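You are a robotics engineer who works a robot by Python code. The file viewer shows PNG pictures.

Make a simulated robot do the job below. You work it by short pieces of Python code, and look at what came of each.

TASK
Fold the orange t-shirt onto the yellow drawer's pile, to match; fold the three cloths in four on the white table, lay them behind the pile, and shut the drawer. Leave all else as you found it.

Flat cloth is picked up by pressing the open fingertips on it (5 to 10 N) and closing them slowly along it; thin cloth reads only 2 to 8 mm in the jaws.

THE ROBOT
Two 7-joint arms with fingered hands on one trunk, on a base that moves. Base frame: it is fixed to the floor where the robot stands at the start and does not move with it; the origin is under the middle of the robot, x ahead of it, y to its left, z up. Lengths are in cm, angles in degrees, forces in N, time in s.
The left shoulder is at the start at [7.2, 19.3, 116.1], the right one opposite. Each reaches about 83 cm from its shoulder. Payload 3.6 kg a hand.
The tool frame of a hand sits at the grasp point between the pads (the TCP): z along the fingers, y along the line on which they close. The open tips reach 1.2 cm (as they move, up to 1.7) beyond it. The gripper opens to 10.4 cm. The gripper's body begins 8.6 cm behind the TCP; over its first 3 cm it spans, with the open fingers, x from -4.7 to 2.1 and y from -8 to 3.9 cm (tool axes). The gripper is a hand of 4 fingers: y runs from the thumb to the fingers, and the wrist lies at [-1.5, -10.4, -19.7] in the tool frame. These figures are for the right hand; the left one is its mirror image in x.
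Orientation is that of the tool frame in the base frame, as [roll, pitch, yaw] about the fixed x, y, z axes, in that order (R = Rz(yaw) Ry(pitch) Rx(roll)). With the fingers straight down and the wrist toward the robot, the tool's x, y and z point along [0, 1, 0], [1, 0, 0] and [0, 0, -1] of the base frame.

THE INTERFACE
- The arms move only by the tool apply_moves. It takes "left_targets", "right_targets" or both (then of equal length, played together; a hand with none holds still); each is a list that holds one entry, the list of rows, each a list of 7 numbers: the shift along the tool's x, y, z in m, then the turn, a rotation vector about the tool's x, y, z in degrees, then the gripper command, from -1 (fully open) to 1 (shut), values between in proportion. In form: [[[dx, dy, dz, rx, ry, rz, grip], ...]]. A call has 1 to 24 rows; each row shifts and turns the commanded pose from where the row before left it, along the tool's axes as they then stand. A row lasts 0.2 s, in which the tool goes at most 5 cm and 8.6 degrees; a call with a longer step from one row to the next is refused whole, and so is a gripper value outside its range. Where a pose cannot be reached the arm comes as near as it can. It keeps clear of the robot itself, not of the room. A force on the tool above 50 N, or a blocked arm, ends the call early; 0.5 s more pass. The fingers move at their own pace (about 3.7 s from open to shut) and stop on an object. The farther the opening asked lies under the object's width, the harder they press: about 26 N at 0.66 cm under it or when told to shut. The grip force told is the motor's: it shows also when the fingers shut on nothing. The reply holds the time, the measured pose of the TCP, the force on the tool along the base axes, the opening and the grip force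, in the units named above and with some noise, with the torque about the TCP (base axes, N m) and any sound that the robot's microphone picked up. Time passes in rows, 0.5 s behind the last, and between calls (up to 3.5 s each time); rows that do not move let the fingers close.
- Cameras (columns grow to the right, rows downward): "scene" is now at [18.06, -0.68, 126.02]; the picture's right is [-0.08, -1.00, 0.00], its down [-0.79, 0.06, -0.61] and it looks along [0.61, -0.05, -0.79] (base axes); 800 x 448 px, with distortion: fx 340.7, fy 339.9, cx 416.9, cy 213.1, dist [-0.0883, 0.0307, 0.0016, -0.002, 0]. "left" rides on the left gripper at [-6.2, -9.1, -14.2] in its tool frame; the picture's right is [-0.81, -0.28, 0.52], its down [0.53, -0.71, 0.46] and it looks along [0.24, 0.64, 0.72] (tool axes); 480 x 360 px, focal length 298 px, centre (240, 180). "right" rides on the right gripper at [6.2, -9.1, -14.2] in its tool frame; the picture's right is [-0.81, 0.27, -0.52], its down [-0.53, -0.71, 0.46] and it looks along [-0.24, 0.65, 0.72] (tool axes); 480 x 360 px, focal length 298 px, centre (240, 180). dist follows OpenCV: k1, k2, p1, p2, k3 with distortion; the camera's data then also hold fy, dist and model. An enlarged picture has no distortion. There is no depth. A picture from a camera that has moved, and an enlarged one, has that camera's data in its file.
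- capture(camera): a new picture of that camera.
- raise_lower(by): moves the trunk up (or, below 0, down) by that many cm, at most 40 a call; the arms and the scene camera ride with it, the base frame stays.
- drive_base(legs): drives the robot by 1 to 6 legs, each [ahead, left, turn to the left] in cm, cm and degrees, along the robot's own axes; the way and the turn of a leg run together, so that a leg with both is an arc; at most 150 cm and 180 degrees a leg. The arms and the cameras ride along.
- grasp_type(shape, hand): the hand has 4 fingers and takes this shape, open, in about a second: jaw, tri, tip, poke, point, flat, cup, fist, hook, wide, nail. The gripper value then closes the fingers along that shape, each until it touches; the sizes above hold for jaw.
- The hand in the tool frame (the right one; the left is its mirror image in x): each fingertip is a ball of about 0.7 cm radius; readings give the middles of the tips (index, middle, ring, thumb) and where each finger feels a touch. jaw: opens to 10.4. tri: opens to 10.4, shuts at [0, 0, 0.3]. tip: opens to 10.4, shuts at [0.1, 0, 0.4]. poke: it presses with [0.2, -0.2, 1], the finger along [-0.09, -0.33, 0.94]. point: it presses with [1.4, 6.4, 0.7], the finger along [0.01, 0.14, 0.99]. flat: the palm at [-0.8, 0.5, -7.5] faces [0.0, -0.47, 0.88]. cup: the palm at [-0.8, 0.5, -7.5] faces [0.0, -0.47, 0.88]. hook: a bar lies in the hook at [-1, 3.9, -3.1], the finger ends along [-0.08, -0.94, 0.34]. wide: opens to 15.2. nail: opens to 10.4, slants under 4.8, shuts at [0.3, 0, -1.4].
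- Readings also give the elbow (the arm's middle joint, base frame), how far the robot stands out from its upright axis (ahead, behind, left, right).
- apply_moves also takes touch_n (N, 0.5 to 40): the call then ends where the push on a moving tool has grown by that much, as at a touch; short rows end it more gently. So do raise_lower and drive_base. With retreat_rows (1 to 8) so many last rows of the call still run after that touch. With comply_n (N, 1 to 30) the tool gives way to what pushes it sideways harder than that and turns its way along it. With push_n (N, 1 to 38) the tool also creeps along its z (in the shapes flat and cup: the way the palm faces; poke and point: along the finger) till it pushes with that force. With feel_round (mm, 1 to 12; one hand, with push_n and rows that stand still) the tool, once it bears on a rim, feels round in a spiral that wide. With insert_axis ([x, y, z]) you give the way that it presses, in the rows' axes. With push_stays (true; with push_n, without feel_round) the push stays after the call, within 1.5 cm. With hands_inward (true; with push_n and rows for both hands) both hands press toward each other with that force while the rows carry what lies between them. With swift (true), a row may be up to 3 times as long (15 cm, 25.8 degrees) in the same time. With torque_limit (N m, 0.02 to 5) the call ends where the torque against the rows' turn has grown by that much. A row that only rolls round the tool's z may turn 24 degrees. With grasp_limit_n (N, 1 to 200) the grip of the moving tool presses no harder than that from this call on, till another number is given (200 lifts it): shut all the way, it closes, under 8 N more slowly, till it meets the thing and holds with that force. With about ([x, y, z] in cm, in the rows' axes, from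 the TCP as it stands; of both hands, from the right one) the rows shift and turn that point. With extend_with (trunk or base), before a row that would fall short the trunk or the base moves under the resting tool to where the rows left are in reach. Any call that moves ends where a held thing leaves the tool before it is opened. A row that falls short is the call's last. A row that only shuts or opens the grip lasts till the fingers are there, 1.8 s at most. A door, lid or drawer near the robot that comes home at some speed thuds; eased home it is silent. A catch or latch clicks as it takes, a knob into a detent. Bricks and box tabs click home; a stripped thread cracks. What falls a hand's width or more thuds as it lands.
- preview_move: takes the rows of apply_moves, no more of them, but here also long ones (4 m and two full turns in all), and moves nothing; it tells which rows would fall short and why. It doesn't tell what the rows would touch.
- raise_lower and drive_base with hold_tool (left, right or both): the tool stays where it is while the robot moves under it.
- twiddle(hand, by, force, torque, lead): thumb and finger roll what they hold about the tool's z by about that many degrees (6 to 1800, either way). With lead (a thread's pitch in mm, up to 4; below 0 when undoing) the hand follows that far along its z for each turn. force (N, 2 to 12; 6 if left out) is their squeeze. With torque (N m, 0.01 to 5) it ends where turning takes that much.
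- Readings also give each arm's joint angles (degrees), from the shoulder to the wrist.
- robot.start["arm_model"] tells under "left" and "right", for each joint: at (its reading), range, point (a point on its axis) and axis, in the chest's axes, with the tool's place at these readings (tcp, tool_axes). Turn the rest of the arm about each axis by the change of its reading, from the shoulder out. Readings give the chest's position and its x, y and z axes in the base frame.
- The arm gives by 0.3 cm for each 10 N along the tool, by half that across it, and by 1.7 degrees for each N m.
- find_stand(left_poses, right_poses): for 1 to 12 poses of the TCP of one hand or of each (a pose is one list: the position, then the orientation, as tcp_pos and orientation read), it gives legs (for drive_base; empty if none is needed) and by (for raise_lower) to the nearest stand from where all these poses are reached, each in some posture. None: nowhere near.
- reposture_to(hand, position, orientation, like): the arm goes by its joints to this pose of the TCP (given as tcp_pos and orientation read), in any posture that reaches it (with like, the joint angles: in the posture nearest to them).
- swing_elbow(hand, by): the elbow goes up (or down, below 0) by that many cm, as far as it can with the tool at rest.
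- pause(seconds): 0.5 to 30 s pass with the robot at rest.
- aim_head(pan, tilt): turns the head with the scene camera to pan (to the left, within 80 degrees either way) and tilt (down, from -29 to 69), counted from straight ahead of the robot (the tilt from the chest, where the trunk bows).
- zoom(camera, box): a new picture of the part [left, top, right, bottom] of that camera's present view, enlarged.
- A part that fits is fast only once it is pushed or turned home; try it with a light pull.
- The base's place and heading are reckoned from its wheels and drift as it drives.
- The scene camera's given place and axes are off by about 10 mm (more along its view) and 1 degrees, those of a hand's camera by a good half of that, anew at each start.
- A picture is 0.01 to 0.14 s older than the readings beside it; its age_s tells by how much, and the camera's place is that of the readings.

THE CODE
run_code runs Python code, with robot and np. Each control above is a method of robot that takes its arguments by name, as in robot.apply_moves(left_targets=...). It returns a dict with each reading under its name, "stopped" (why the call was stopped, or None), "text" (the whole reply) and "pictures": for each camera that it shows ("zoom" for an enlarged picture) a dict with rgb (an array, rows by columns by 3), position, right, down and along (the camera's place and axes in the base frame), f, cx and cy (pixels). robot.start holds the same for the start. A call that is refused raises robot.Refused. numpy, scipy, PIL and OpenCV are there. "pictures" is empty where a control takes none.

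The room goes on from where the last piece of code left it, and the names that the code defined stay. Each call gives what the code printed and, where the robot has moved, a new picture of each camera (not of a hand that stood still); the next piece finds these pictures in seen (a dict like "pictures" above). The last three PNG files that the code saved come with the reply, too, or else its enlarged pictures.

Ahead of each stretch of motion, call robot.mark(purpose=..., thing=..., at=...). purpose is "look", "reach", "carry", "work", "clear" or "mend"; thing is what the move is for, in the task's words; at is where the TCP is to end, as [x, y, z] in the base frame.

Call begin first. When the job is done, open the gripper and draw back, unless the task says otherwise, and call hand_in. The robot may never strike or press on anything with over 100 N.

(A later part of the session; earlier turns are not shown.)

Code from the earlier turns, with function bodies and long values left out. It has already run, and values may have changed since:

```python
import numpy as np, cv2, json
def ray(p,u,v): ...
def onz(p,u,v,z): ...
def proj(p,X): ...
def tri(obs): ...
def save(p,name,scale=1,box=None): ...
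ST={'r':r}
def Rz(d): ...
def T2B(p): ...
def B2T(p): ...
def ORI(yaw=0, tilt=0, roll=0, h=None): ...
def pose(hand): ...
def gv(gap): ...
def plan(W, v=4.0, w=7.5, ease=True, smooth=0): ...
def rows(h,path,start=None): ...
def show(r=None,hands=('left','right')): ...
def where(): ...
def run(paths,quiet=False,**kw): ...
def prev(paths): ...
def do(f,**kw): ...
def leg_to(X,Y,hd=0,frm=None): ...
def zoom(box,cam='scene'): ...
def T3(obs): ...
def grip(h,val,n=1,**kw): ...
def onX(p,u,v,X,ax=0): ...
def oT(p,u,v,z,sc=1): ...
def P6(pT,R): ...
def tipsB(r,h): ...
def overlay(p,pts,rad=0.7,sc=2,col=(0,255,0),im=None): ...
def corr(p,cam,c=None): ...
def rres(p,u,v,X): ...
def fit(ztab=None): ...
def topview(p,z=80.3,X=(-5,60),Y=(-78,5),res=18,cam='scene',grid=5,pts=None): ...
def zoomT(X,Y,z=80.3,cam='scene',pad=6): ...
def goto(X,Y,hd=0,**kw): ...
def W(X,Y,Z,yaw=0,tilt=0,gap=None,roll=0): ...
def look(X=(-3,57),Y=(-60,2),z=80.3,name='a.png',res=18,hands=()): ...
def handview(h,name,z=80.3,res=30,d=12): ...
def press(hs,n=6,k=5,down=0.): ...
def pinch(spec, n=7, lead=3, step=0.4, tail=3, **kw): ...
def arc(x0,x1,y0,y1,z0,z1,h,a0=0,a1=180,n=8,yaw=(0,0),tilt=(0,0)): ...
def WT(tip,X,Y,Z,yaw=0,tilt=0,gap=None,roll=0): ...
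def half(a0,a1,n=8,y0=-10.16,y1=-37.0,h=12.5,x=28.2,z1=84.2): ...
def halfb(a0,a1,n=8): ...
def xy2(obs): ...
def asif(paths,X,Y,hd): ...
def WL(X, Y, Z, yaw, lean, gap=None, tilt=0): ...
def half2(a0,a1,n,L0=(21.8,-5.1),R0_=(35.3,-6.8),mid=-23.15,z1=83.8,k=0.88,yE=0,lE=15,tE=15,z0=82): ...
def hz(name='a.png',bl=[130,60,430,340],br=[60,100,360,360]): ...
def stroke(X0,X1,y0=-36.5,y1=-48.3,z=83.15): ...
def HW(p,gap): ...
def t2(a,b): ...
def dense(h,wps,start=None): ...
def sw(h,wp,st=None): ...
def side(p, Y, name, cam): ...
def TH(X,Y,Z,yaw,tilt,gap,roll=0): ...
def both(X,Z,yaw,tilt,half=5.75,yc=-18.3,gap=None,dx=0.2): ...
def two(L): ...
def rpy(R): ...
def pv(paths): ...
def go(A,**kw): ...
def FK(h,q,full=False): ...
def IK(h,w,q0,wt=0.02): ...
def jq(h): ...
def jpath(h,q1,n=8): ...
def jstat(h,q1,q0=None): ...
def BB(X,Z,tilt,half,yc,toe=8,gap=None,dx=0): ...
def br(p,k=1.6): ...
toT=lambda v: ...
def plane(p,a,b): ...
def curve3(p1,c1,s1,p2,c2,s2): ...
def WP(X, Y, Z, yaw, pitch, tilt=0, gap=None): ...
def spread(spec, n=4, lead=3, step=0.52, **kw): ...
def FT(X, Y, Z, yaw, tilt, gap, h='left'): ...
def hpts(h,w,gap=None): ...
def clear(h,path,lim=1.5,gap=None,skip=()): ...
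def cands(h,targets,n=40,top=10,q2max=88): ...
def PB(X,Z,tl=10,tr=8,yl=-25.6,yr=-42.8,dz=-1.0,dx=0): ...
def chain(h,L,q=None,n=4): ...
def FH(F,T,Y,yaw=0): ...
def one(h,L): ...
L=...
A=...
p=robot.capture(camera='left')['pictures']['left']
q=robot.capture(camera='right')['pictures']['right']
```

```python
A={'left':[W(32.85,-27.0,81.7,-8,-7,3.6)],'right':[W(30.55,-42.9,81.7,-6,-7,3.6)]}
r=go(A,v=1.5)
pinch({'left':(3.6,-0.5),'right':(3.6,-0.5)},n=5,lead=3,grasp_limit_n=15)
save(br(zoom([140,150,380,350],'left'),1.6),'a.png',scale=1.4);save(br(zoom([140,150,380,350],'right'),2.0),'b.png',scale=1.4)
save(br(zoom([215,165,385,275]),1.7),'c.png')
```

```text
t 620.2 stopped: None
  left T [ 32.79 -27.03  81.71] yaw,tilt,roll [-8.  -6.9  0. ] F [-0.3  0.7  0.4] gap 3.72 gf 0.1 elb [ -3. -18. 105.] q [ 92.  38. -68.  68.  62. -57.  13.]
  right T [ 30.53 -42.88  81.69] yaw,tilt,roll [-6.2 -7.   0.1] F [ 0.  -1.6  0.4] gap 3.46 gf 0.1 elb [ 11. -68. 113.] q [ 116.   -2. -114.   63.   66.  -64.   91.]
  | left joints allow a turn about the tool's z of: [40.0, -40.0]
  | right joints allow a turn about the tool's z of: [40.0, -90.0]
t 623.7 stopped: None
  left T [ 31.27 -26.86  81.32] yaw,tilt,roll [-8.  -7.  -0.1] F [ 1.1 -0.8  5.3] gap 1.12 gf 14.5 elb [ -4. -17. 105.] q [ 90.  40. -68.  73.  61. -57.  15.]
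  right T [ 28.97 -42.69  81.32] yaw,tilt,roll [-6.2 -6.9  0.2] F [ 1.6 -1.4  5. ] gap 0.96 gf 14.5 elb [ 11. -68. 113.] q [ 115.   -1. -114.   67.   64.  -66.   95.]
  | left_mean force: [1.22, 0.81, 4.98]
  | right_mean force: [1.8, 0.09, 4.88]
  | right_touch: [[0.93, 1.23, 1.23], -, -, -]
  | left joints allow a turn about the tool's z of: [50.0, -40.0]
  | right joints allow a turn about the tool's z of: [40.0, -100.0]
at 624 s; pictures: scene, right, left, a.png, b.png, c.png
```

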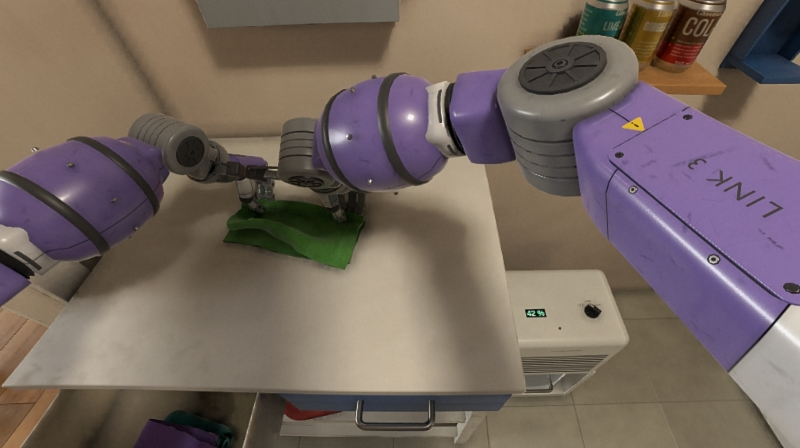

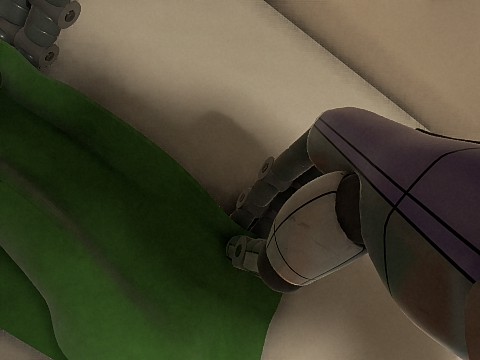

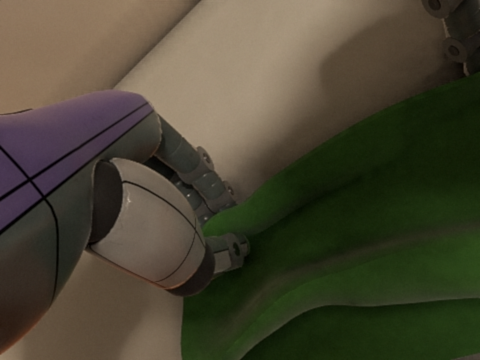

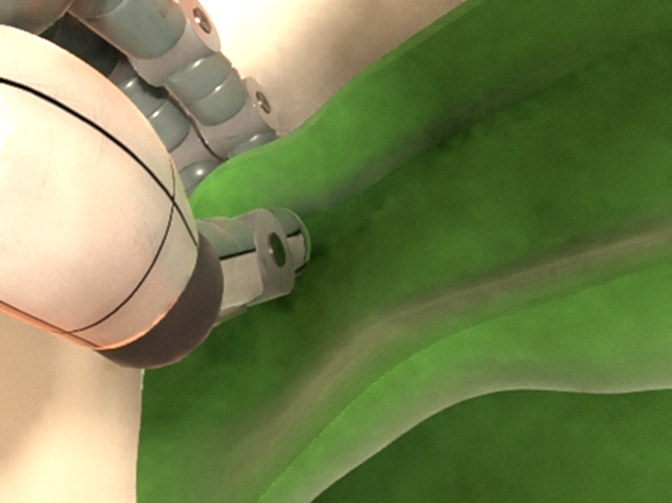

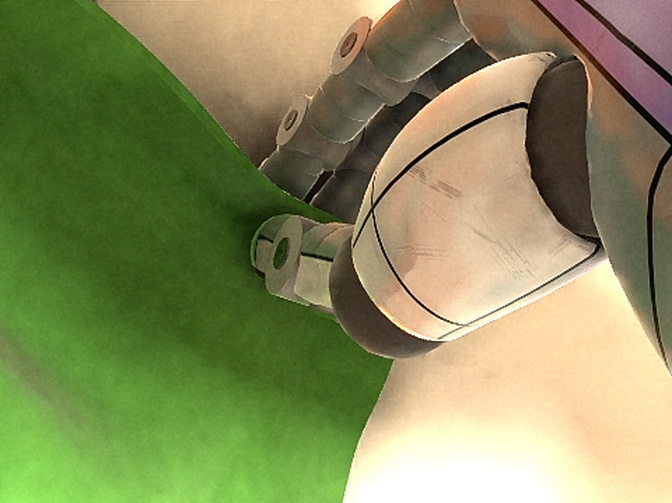

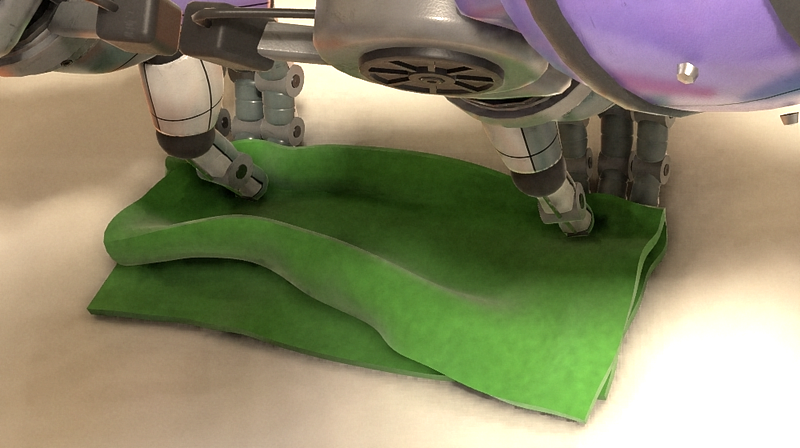

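```python
A={'left':[W(30.6,-26.9,85,-8,-5),W(28.8,-26.8,90,-8,0),W(28,-26.7,94,-6,5)],
   'right':[W(28.6,-42.6,85,-4,-5),W(27.8,-42.4,90,0,0),W(27.8,-42.3,94,3,5)]}
r=go(A,v=[1.6,2.2,2.2],smooth=1)
save(br(zoom([150,120,400,280]),1.7),'c.png')
```

```text
t 626.1 stopped: None
  left T [ 27.91 -26.66  93.66] yaw,tilt,roll [-5.9  4.9  0. ] F [-0.3  0.6 -0.1] gap 0.68 gf 14.7 elb [-10. -11. 108.] q [ 91.  55. -60. 100.  57. -62.  30.]
  right T [ 27.67 -42.29  93.78] yaw,tilt,roll [ 3.4  5.  -0.3] F [-0.1 -1.3 -0.1] gap 0.78 gf 15.2 elb [ 12. -72. 122.] q [ 130.    5. -112.   89.   58.  -72.   99.]
  | left joints allow a turn about the tool's z of: [110.0, -70.0]
  | right joints allow a turn about the tool's z of: [70.0, -130.0]
at 626 s; pictures: scene, right, left, c.png
```

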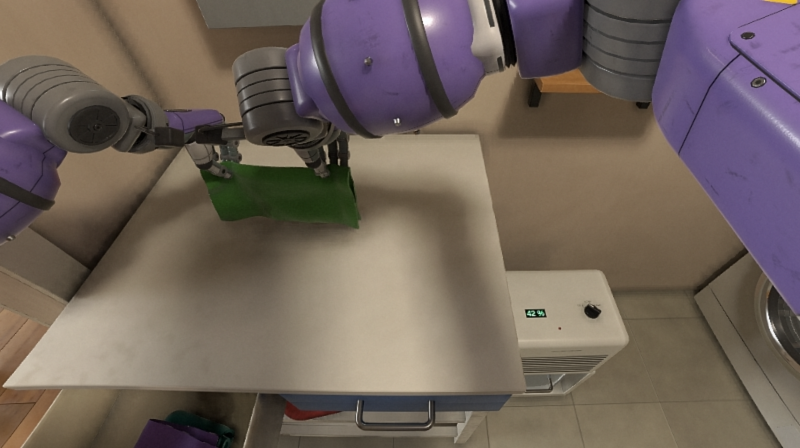

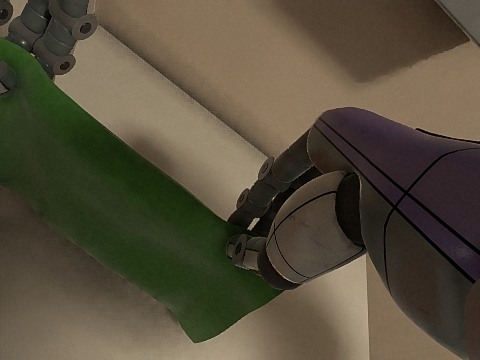

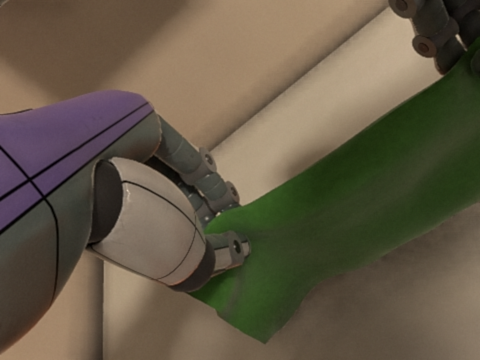

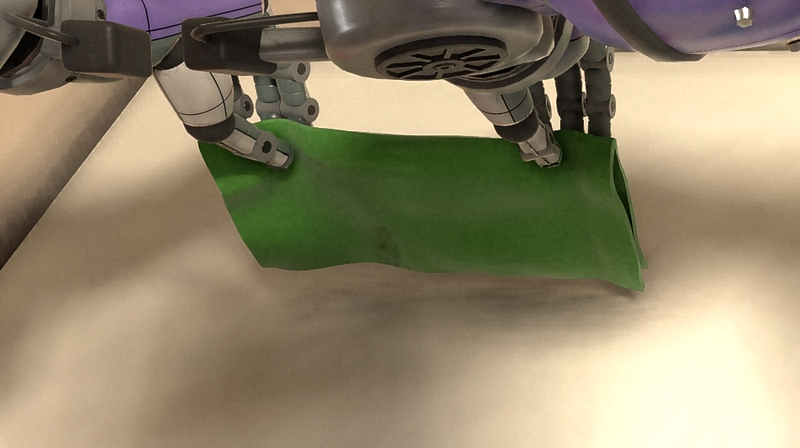

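```python
robot.mark(purpose='work',thing='green cloth',at=T2B([13,-26.6,82.7]).tolist())
A=two([BB(27,91.6,7,7.8,-34.5,6),BB(23.5,89.8,13,7.8,-34.5,7),BB(18,85.6,27,7.8,-34.5,7),BB(13,82.8,38,7.8,-34.5,7)])
r=go(A,v=2.0,w=5,smooth=1)
Z=look(X=(6,32),Y=(-52,-18),name='a.png',res=26,z=81.0,hands=('left','right'))
save(br(robot.capture(camera='left')['pictures']['left'],1.6),'b.png',scale=1.5);save(br(robot.capture(camera='right')['pictures']['right'],1.9),'c.png',scale=1.5)
```

```text
t 629.4 stopped: None
  left T [ 12.93 -26.7   82.8 ] yaw,tilt,roll [-6.9 37.8  0.1] F [-0.1  0.8 -0.1] gap 0.64 gf 15.2 elb [-27.  -8. 106.] q [ 23.  76. -41. 124. -54. -34. 115.]
  right T [ 12.97 -42.22  82.75] yaw,tilt,roll [ 6.8 37.9  0.1] F [-0.3 -0.4  0. ] gap 0.8 gf 15.3 elb [  9. -67. 105.] q [ 100.   -5. -125.  108.    1. -115.  126.]
  | left joints allow a turn about the tool's z of: [30.0, -120.0]
  | right joints allow a turn about the tool's z of: [0.0, -130.0]
at 629 s; pictures: scene, right, left, a.png, b.png, c.png
```

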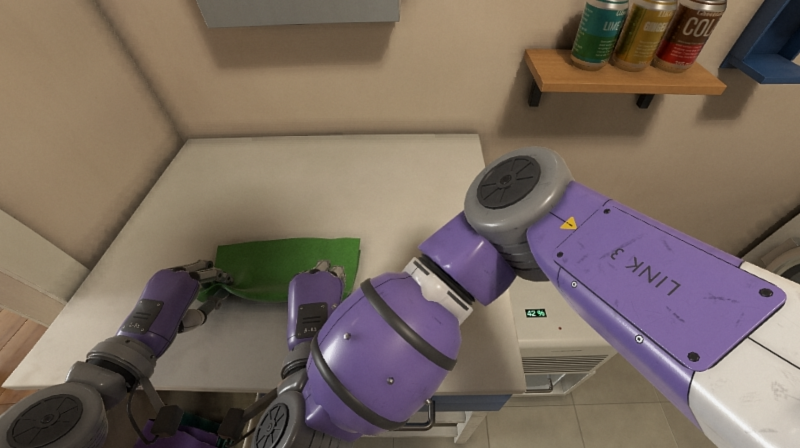

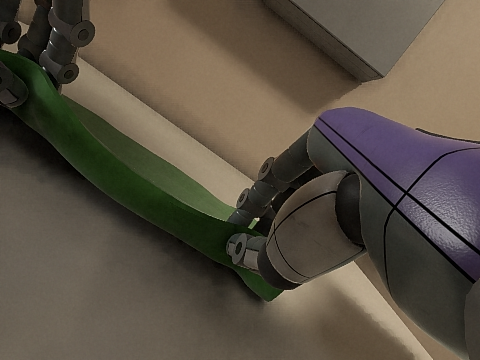

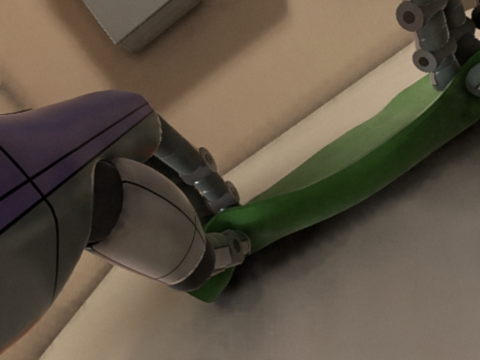

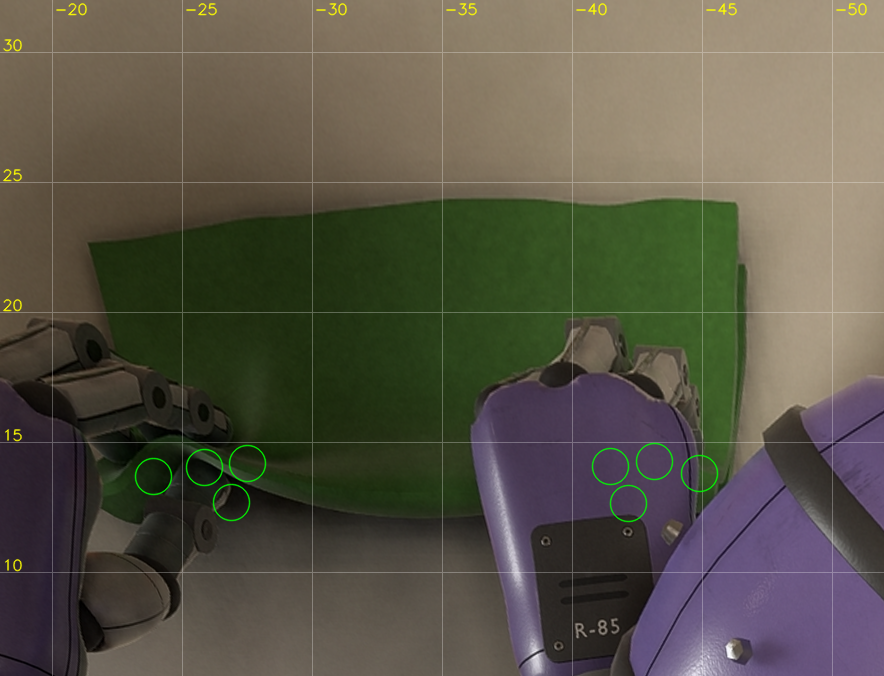

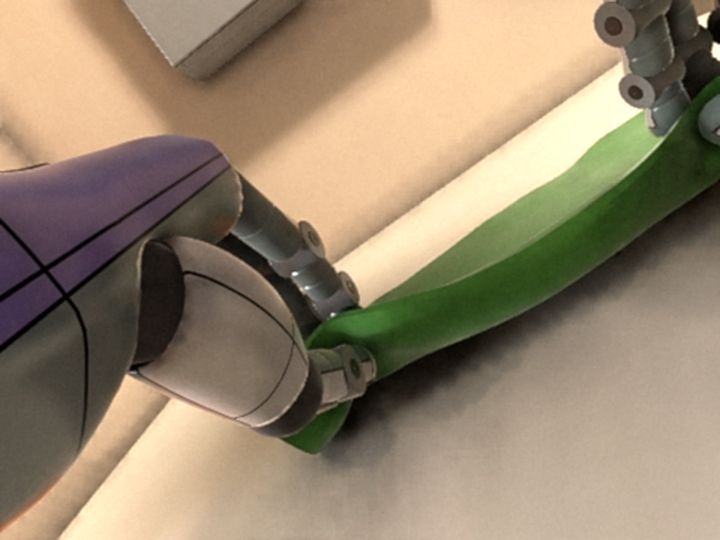

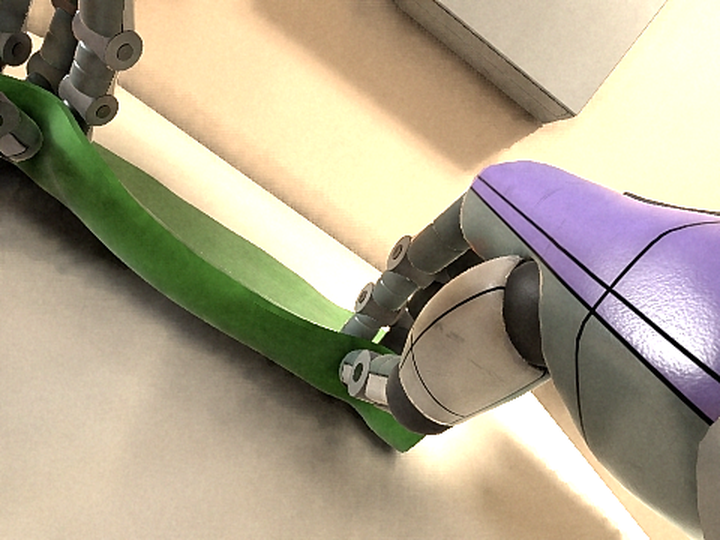

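```python
save(br(zoom([330,230,380,280]),2.0),'a.png');save(br(zoom([195,232,295,292]),2.2),'b.png')
```

```text
at 629 s; pictures: a.png, b.png
```

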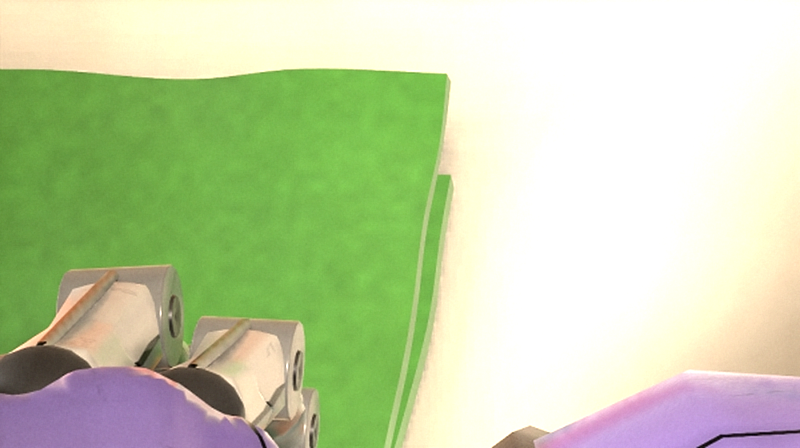

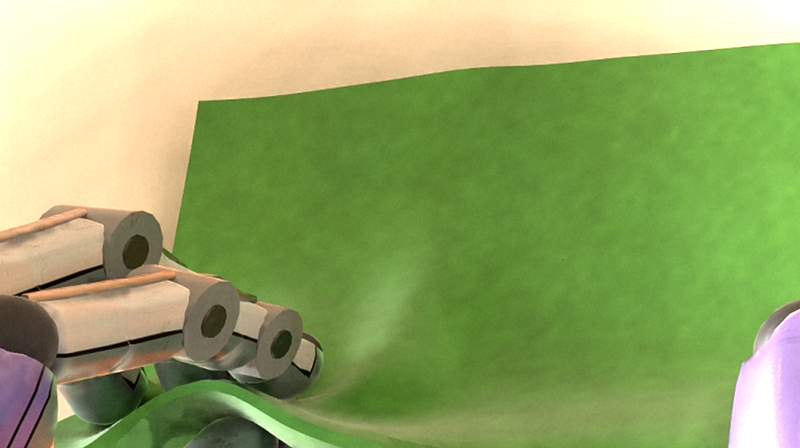

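```python
robot.mark(purpose='clear',thing='green cloth',at=T2B([12,-26.5,87]).tolist())
def FH2(F,T,Y,yaw,x0=12.5):  # thumb follows the hand's own heading
    return FH(F,T,Y+(T[0]-x0)*np.tan(np.radians(yaw)),yaw)
S=[((13.6,83.0),(11.4,81.5)),((13.5,82.9),(9.6,81.15)),((13.5,83.0),(8.0,81.4))]
A={'left':[FH2(F,T,-26.65,-7) for F,T in S],'right':[FH2(F,T,-42.3,7) for F,T in S]}
r=go(A,v=0.4,w=3,ease=False,grasp_limit_n=200)
if r:
    robot.mark(purpose='reach',thing='green cloth',at=T2B([17,-34,82.3]).tolist())
    A={'left':[W(10.6,-26.4,85,-8,16,4.3),W(11.5,-26.5,88,-22,13,4.6),W(15,-30,89,-55,7,4.8),W(17,-33.5,86,-87,0,4.8)],
       'right':[W(10.6,-42.6,85,7,16,4.3),W(13,-46,89,6,15,4.3),W(21,-57,91.5,0,20,4.3),W(28,-66,92,-5,25,4.3)]}
    r=go(A,smooth=1)
Z=look(X=(4,32),Y=(-52,-16),name='a.png',res=26,z=81.0,hands=('left',))
save(br(zoom([190,225,380,330]),1.7),'b.png')
```

```text
t 631.5 stopped: None
  left T [ 10.71 -26.43  82.47] yaw,tilt,roll [-7.1 17.9 -0.2] F [-0.2  0.8 -0.3] gap 4.2 gf 0.0 elb [-26.  -7. 110.] q [ 39.  82. -48. 131.  -2. -34.  77.]
  right T [ 10.68 -42.43  82.51] yaw,tilt,roll [ 6.6 17.8  0.3] F [-0.3 -0.9 -0.1] gap 4.12 gf 0.0 elb [  9. -71. 103.] q [  96.    3. -109.  114.   12. -108.  114.]
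  | left joints allow a turn about the tool's z of: [20.0, -90.0]
  | right joints allow a turn about the tool's z of: [50.0, -120.0]
t 634.5 stopped: None
  left T [ 16.94 -33.52  86.06] yaw,tilt,roll [-87.1  -0.2   0. ] F [-0.3  0.4  0. ] gap 4.74 gf 0.0 elb [ -9. -13. 104.] q [ 81.  50. -54.  92.  99. -78. -63.]
  right T [ 28.04 -66.02  92.08] yaw,tilt,roll [-4.5 25.  -0.3] F [-0.6 -0.4  0. ] gap 4.16 gf 0.1 elb [  6. -94. 112.] q [ 111.   48. -103.  126.   12.  -86.  102.]
  | left joints allow a turn about the tool's z of: [130.0, -200.0]
  | right joints allow a turn about the tool's z of: [80.0, -80.0]
at 635 s; pictures: scene, right, left, a.png, b.png
```

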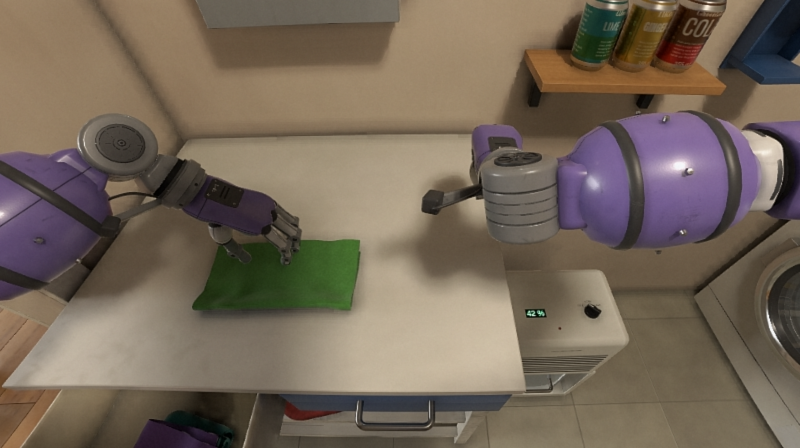

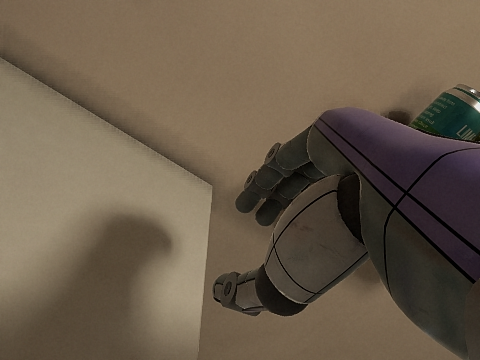

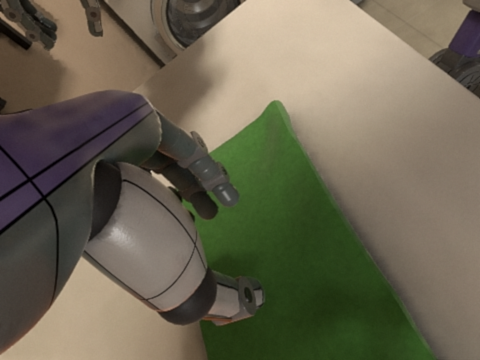

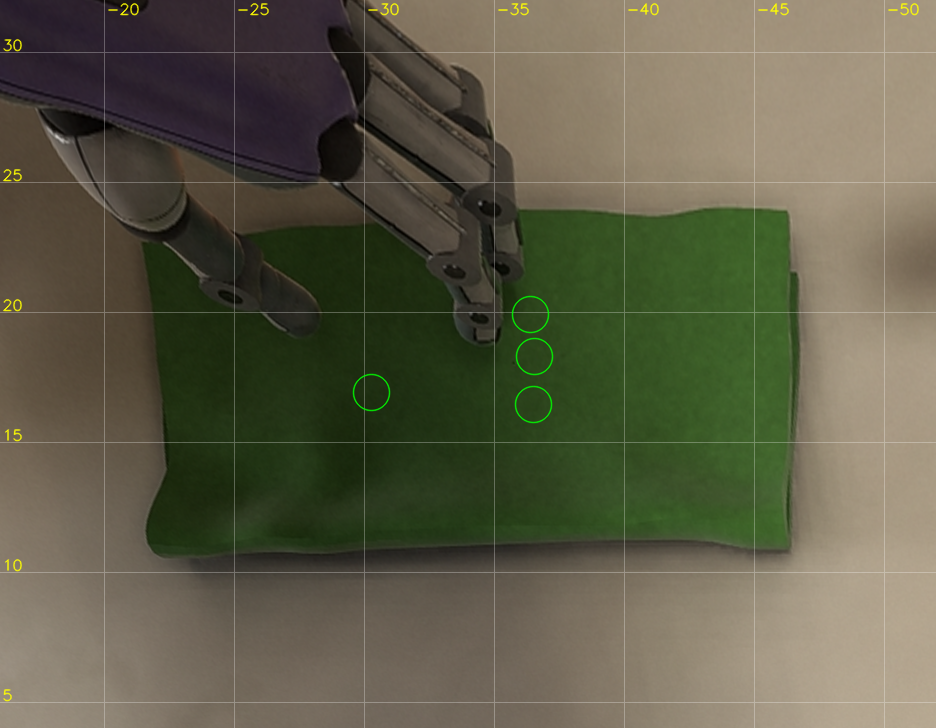

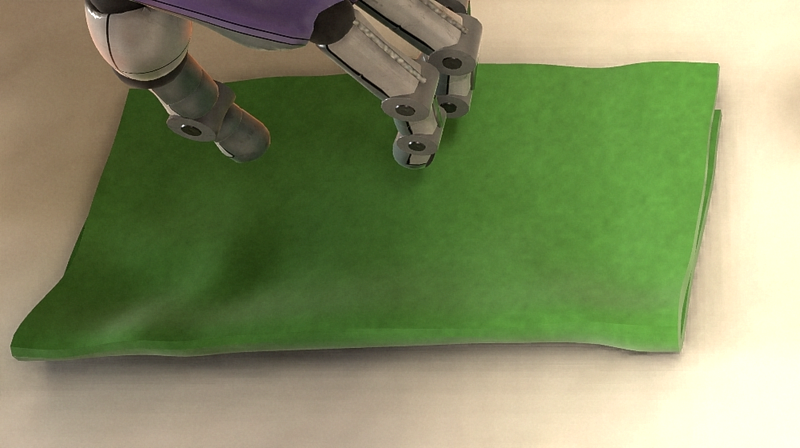

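```python
go({'left':[W(16.6,-33.9,82.1,-88,0,5.1)]},v=1.6)
pinch({'left':(5.1,0.0)},n=6,lead=3,grasp_limit_n=15)
save(br(zoom([140,150,380,330],'left'),1.5),'a.png')
save(br(zoom([190,225,380,330]),1.7),'b.png')
```

```text
t 635.8 stopped: None
  left T [ 16.62 -33.86  82.05] yaw,tilt,roll [-88.    0.1  -0.2] F [-0.1  0.1  0.4] gap 5.0 gf 0.0 elb [-10. -14. 102.] q [ 77.  48. -55.  89.  98. -76. -68.]
  | left joints allow a turn about the tool's z of: [130.0, -140.0]
t 641.3 stopped: None
  left T [ 16.65 -33.98  81.66] yaw,tilt,roll [-88.    0.3   0. ] F [-0.6 -1.1  6.5] gap 1.34 gf 14.8 elb [-10. -14. 102.] q [ 77.  48. -55.  89.  98. -75. -68.]
  | left_mean force: [0.1, -0.52, 5.39]
  | right_mean force: [0.05, -0.8, -0.02]
  | left joints allow a turn about the tool's z of: [130.0, -140.0]
at 641 s; pictures: scene, left, a.png, b.png
```

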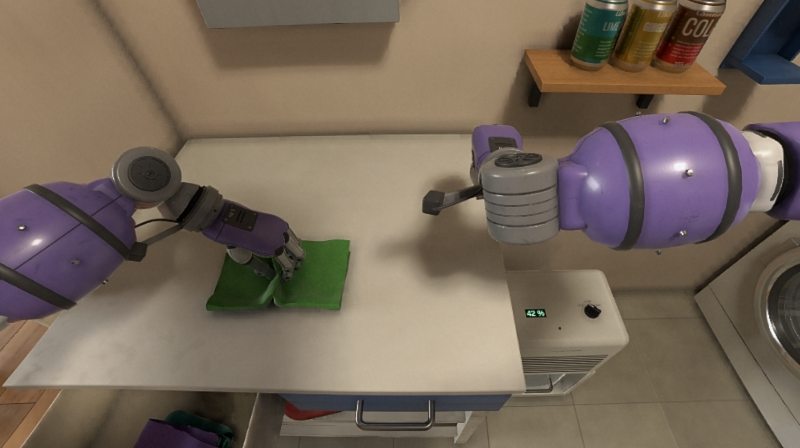

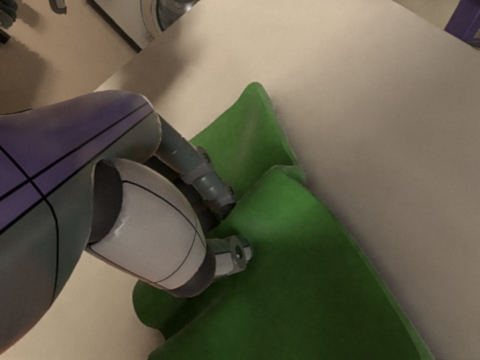

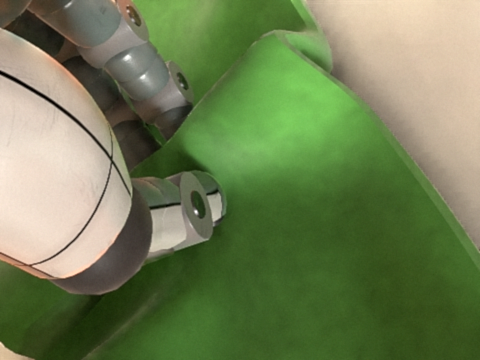

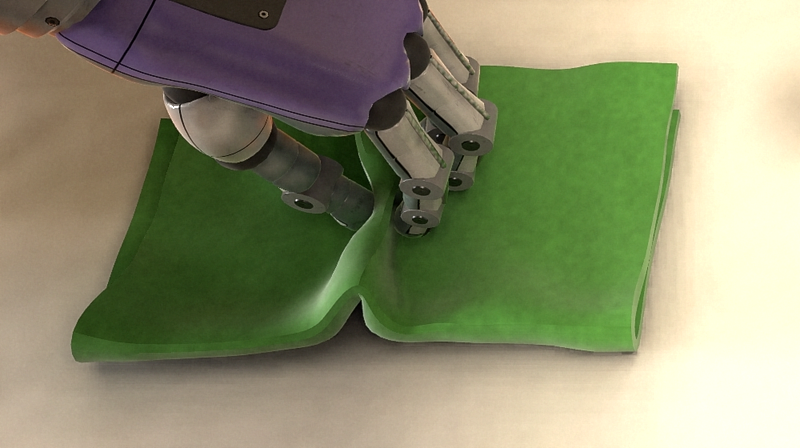

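```python
robot.mark(purpose='work',thing='green cloth',at=T2B([-2.5,-19,82.3]).tolist())
go({'left':[W(16.6,-33.9,86,-88,0),W(16.8,-33.5,91,-85,0),W(17.5,-30,93.8,-63,3),W(18,-25,94,-30,7),W(18,-22,93.2,-4,10)]},v=[1.6,2.4,2.6,2.6,2.6],w=7,smooth=1)
save(br(zoom([100,110,370,300]),1.6),'a.png')
```

```text
t 645.4 stopped: None
  left T [ 18.   -21.89  93.  ] yaw,tilt,roll [-3.8  9.8  0.4] F [-0.5  0.2 -0.2] gap 0.9 gf 14.8 elb [-22.  -7. 111.] q [ 67.  77. -44. 121.  53. -51.  37.]
  | left joints allow a turn about the tool's z of: [200.0, -130.0]
at 646 s; pictures: scene, left, a.png
```

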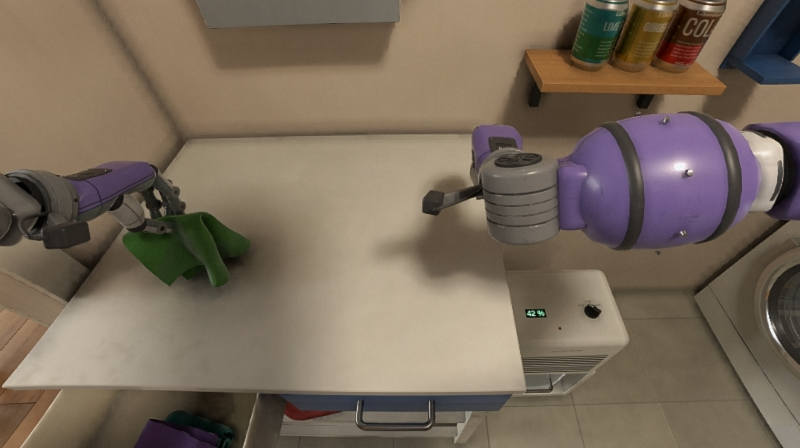

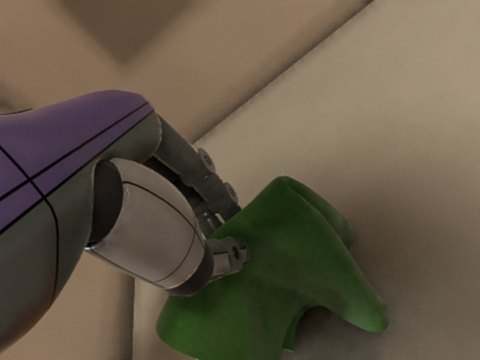

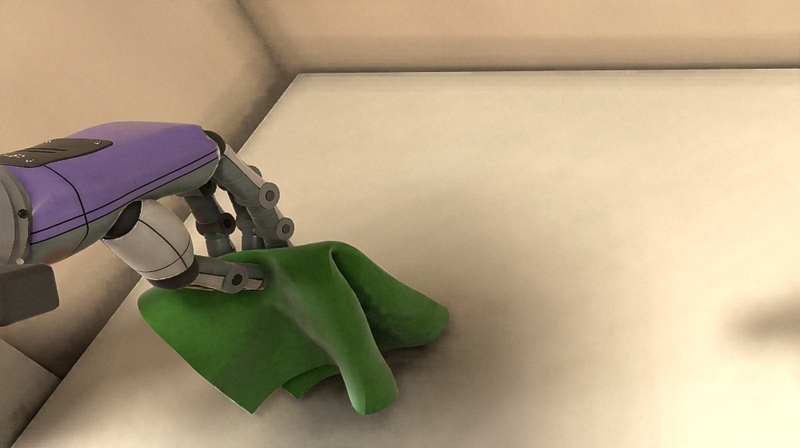

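```python
go({'left':[W(15.5,-21.5,90.8,-3,14),W(10.5,-20.8,88.4,-2,24),W(5.5,-20.2,85.4,-1,35),W(0.8,-19.6,83.0,0,45)]},v=2.0,w=6,smooth=1)
Z=look(X=(-8,22),Y=(-36,-4),name='a.png',res=26,z=81.5,hands=('left',))
save(br(zoom([20,260,300,440]),1.4),'b.png')
save(br(zoom([140,130,400,325],'left'),1.6),'c.png',scale=1.5)
```

```text
t 649.0 stopped: None
  left T [  0.77 -19.64  82.99] yaw,tilt,roll [-0.1 45.  -0.1] F [ 0.1  0.5 -0.1] gap 0.86 gf 15.4 elb [-28.  -7. 115.] q [ 41.  93. -89. 124. -86. -67. 148.]
  | left joints allow a turn about the tool's z of: [210.0, -70.0]
at 649 s; pictures: scene, left, a.png, b.png, c.png
```

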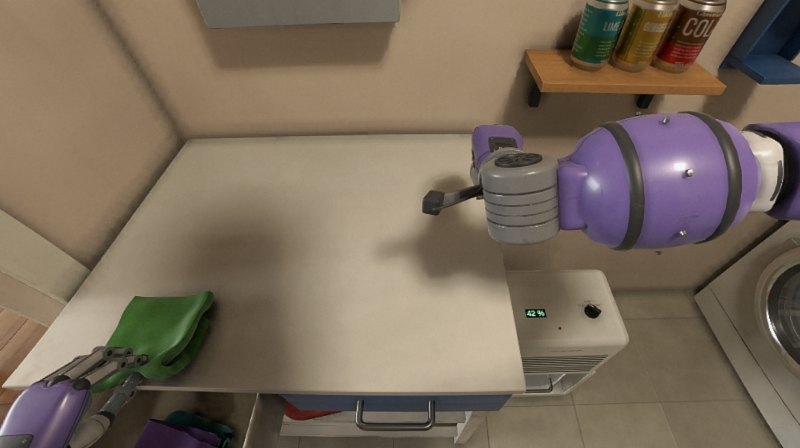

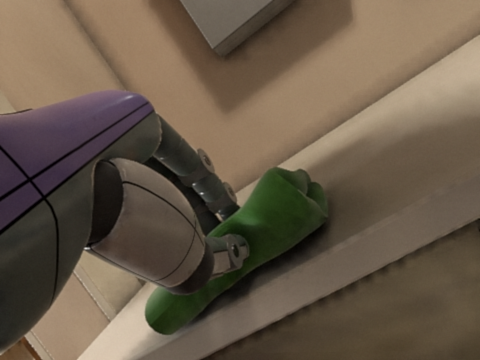

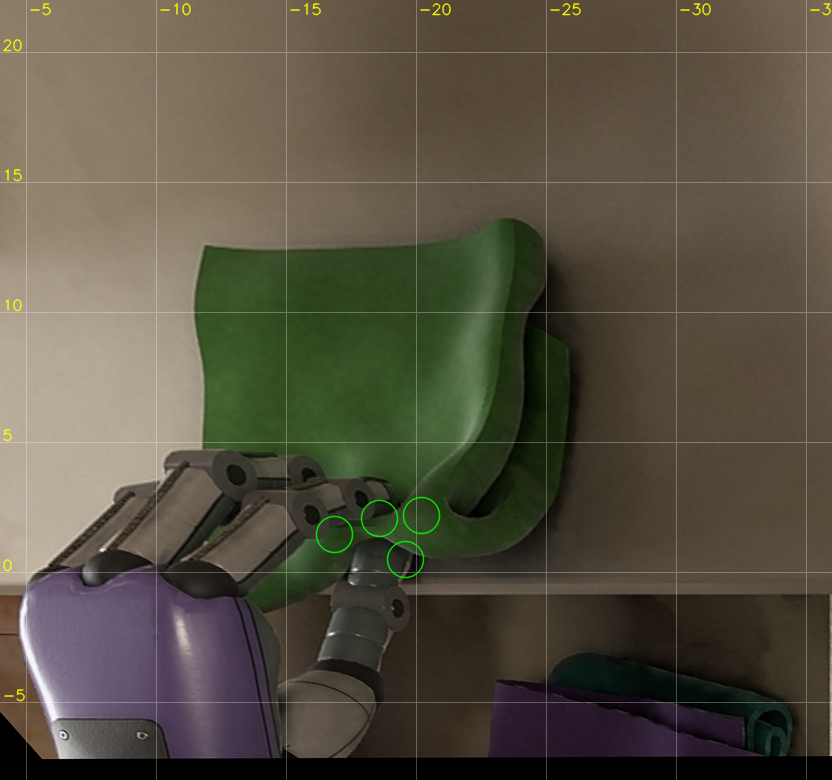

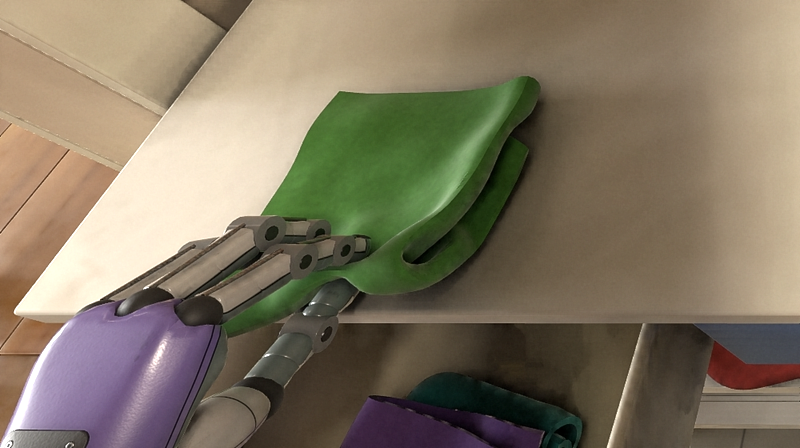

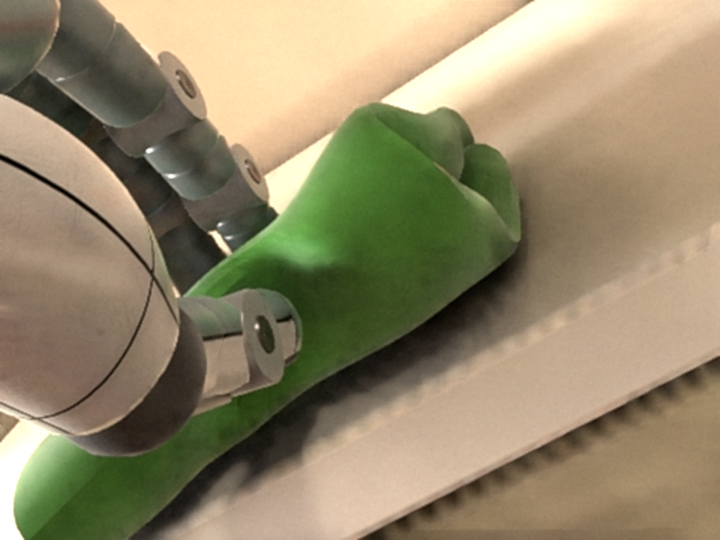

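```python
r=go({'left':[W(-0.8,-19.5,82.4,0,53),W(-2.6,-19.4,81.8,0,63)]},v=1.2,w=4)
if r:
    robot.mark(purpose='clear',thing='green cloth',at=T2B([-1.5,-19.4,81.4]).tolist())
    go({'left':[FH((-2.0,82.9),(-3.3,79.7),-19.4),FH((-1.0,83.8),(-3.2,78.6),-19.4),FH((0.8,84.6),(-2.8,78.0),-19.4)]},v=0.4,w=2,ease=False,grasp_limit_n=200)
    do(robot.aim_head,pan=15,tilt=58)
    Z=look(X=(-10,18),Y=(-36,-4),name='a.png',res=26,z=81.5,hands=('left',))
    save(br(zoomT((-10,18),(-34,-6),81.5),1.4),'b.png')
    save(br(zoom([130,130,410,340],'left'),1.6),'c.png',scale=1.5)
    print([B2T(q) for q in tipsB(ST['r'],'left')])
```

```text
t 650.9 stopped: None
  left T [ -2.65 -19.37  81.75] yaw,tilt,roll [ 0.1 62.9  0.2] F [-0.   0.8  0.4] gap 0.86 gf 14.7 elb [-28.  -8. 108.] q [  35.   81.  -93.  108. -100.  -92.  153.]
  | left joints allow a turn about the tool's z of: [180.0, -30.0]
t 653.0 stopped: None
  left T [ -1.24 -19.41  81.45] yaw,tilt,roll [ 0.6 62.2 -0.9] F [-0.5  0.5 -0.1] gap 5.88 gf 0.0 elb [-27.  -7. 108.] q [ 41.  80. -97. 108. -98. -90. 154.]
  | left joints allow a turn about the tool's z of: [180.0, -40.0]
[array([  0.79, -20.02,  84.52]), array([  0.76, -18.25,  84.48]), array([  0.51, -16.63,  84.8 ]), array([ -2.77, -19.34,  77.94])]
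at 654 s; pictures: scene, left, a.png, b.png, c.png
```

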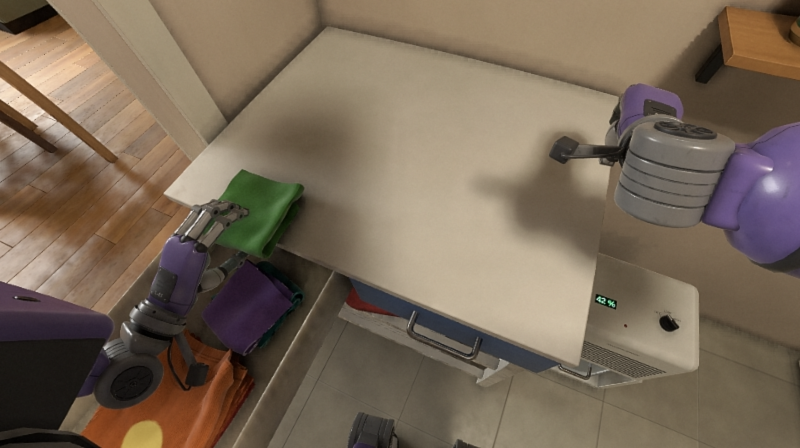

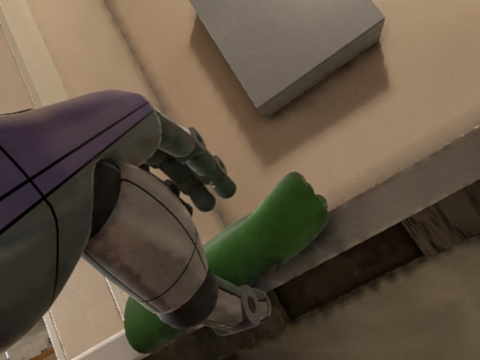

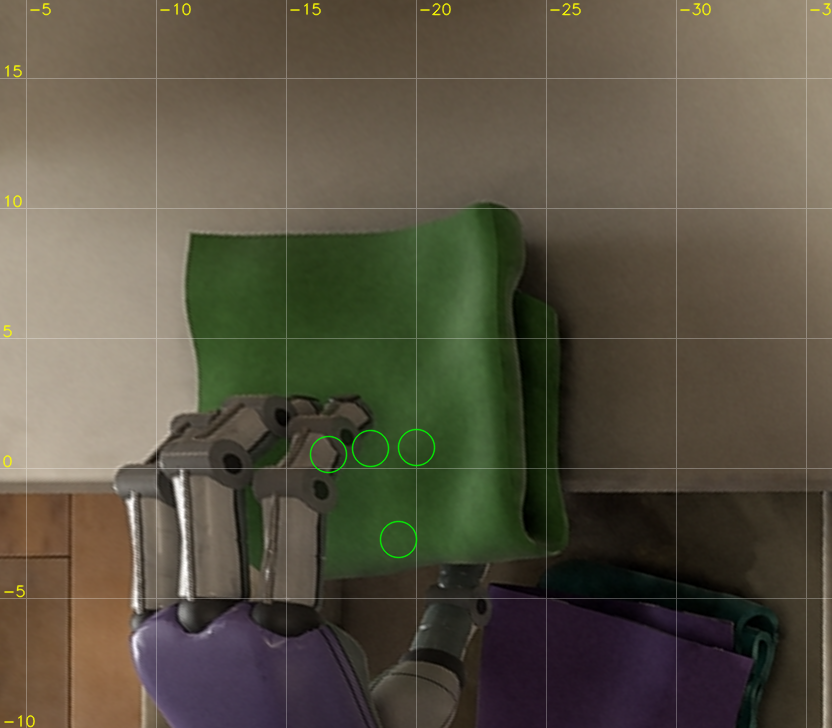

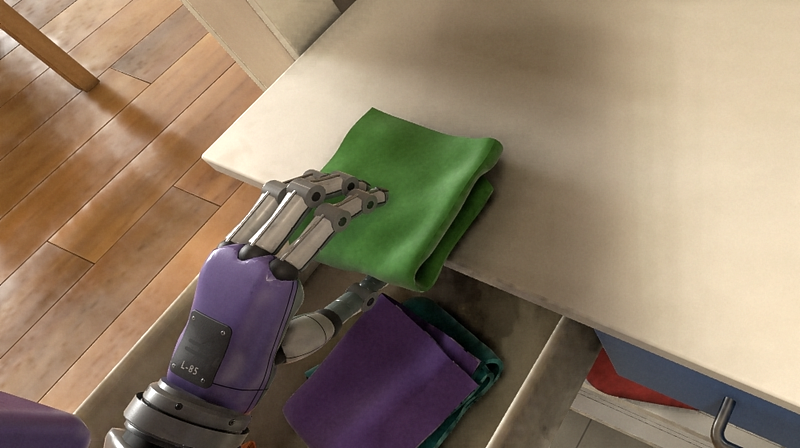

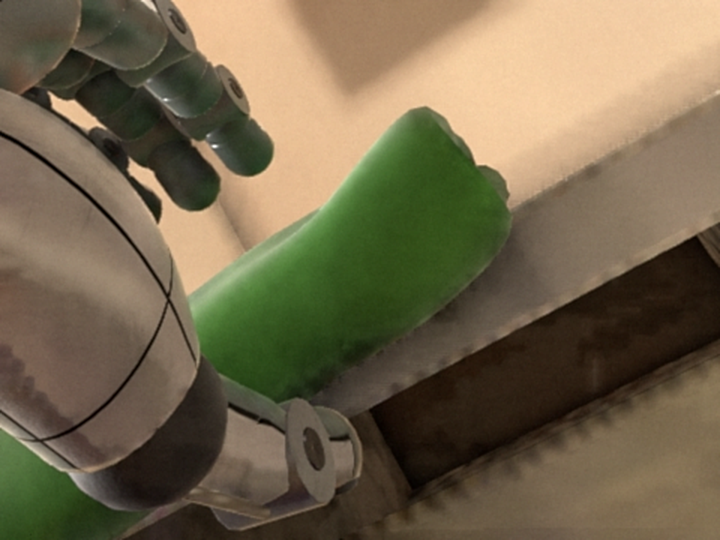

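```python
robot.mark(purpose='reach',thing='green cloth',at=T2B([-0.5,-19,81.2]).tolist())
L=[FH((3.1,84.0),(-1.7,78.0),-19),FH((3.2,82.15),(-1.7,78.0),-19),FH((2.2,82.05),(-1.7,78.0),-19),FH((1.0,82.05),(-1.7,78.3),-19)]
r=go({'left':L},v=0.7,w=3.5,ease=False,touch_n=10)
print([B2T(q) for q in tipsB(ST['r'],'left')])
save(br(zoom([130,130,410,340],'left'),1.6),'b.png',scale=1.4)
if r and not r['stopped']:
    r=go({'left':[FH((0.7,82.3),(-1.45,80.15),-19)]},v=0.25,w=2.5,ease=False,grasp_limit_n=16)
    grip('left',1.0,3,grasp_limit_n=16)
    print([B2T(q) for q in tipsB(ST['r'],'left')])
    save(br(zoom([130,130,410,340],'left'),1.6),'c.png',scale=1.4)
    Z=look(X=(-12,16),Y=(-36,-4),name='a.png',res=26,z=81.5,hands=('left',))
```

```text
t 657.0 stopped: None
  left T [ -0.59 -18.95  80.42] yaw,tilt,roll [-0.3 55.7  0.7] F [0.3 0.6 1.2] gap 3.18 gf 0.0 elb [-27.  -7. 110.] q [ 41.  83. -95. 111. -94. -83. 153.]
  | left joints allow a turn about the tool's z of: [200.0, -50.0]
[array([  1.13, -19.48,  82.2 ]), array([  1.08, -17.84,  82.28]), array([  0.76, -16.17,  82.51]), array([ -1.77, -18.94,  78.25])]
t 658.5 stopped: None
  left T [ -0.66 -19.08  81.49] yaw,tilt,roll [ 0.1 47.9 -0.3] F [0.2 0.8 1.5] gap 1.74 gf 11.9 elb [-28.  -7. 113.] q [ 42.  90. -94. 119. -90. -73. 151.]
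  | left joints allow a turn about the tool's z of: [210.0, -60.0]
t 659.6 stopped: None
  left T [ -0.65 -19.08  81.46] yaw,tilt,roll [ 0.1 48.  -0.3] F [0.1 0.9 2.3] gap 1.56 gf 15.8 elb [-28.  -7. 113.] q [ 42.  90. -94. 119. -90. -73. 151.]
  | left_mean force: [-0.61, 0.69, 2.19]
  | right_mean force: [0.12, -0.72, -0.06]
  | left joints allow a turn about the tool's z of: [210.0, -60.0]
[array([  0.63, -19.64,  82.33]), array([  0.68, -17.96,  82.3 ]), array([  0.2 , -16.39,  82.27]), array([ -1.14, -19.3 ,  80.76])]
at 660 s; pictures: scene, left, b.png, c.png, a.png
```

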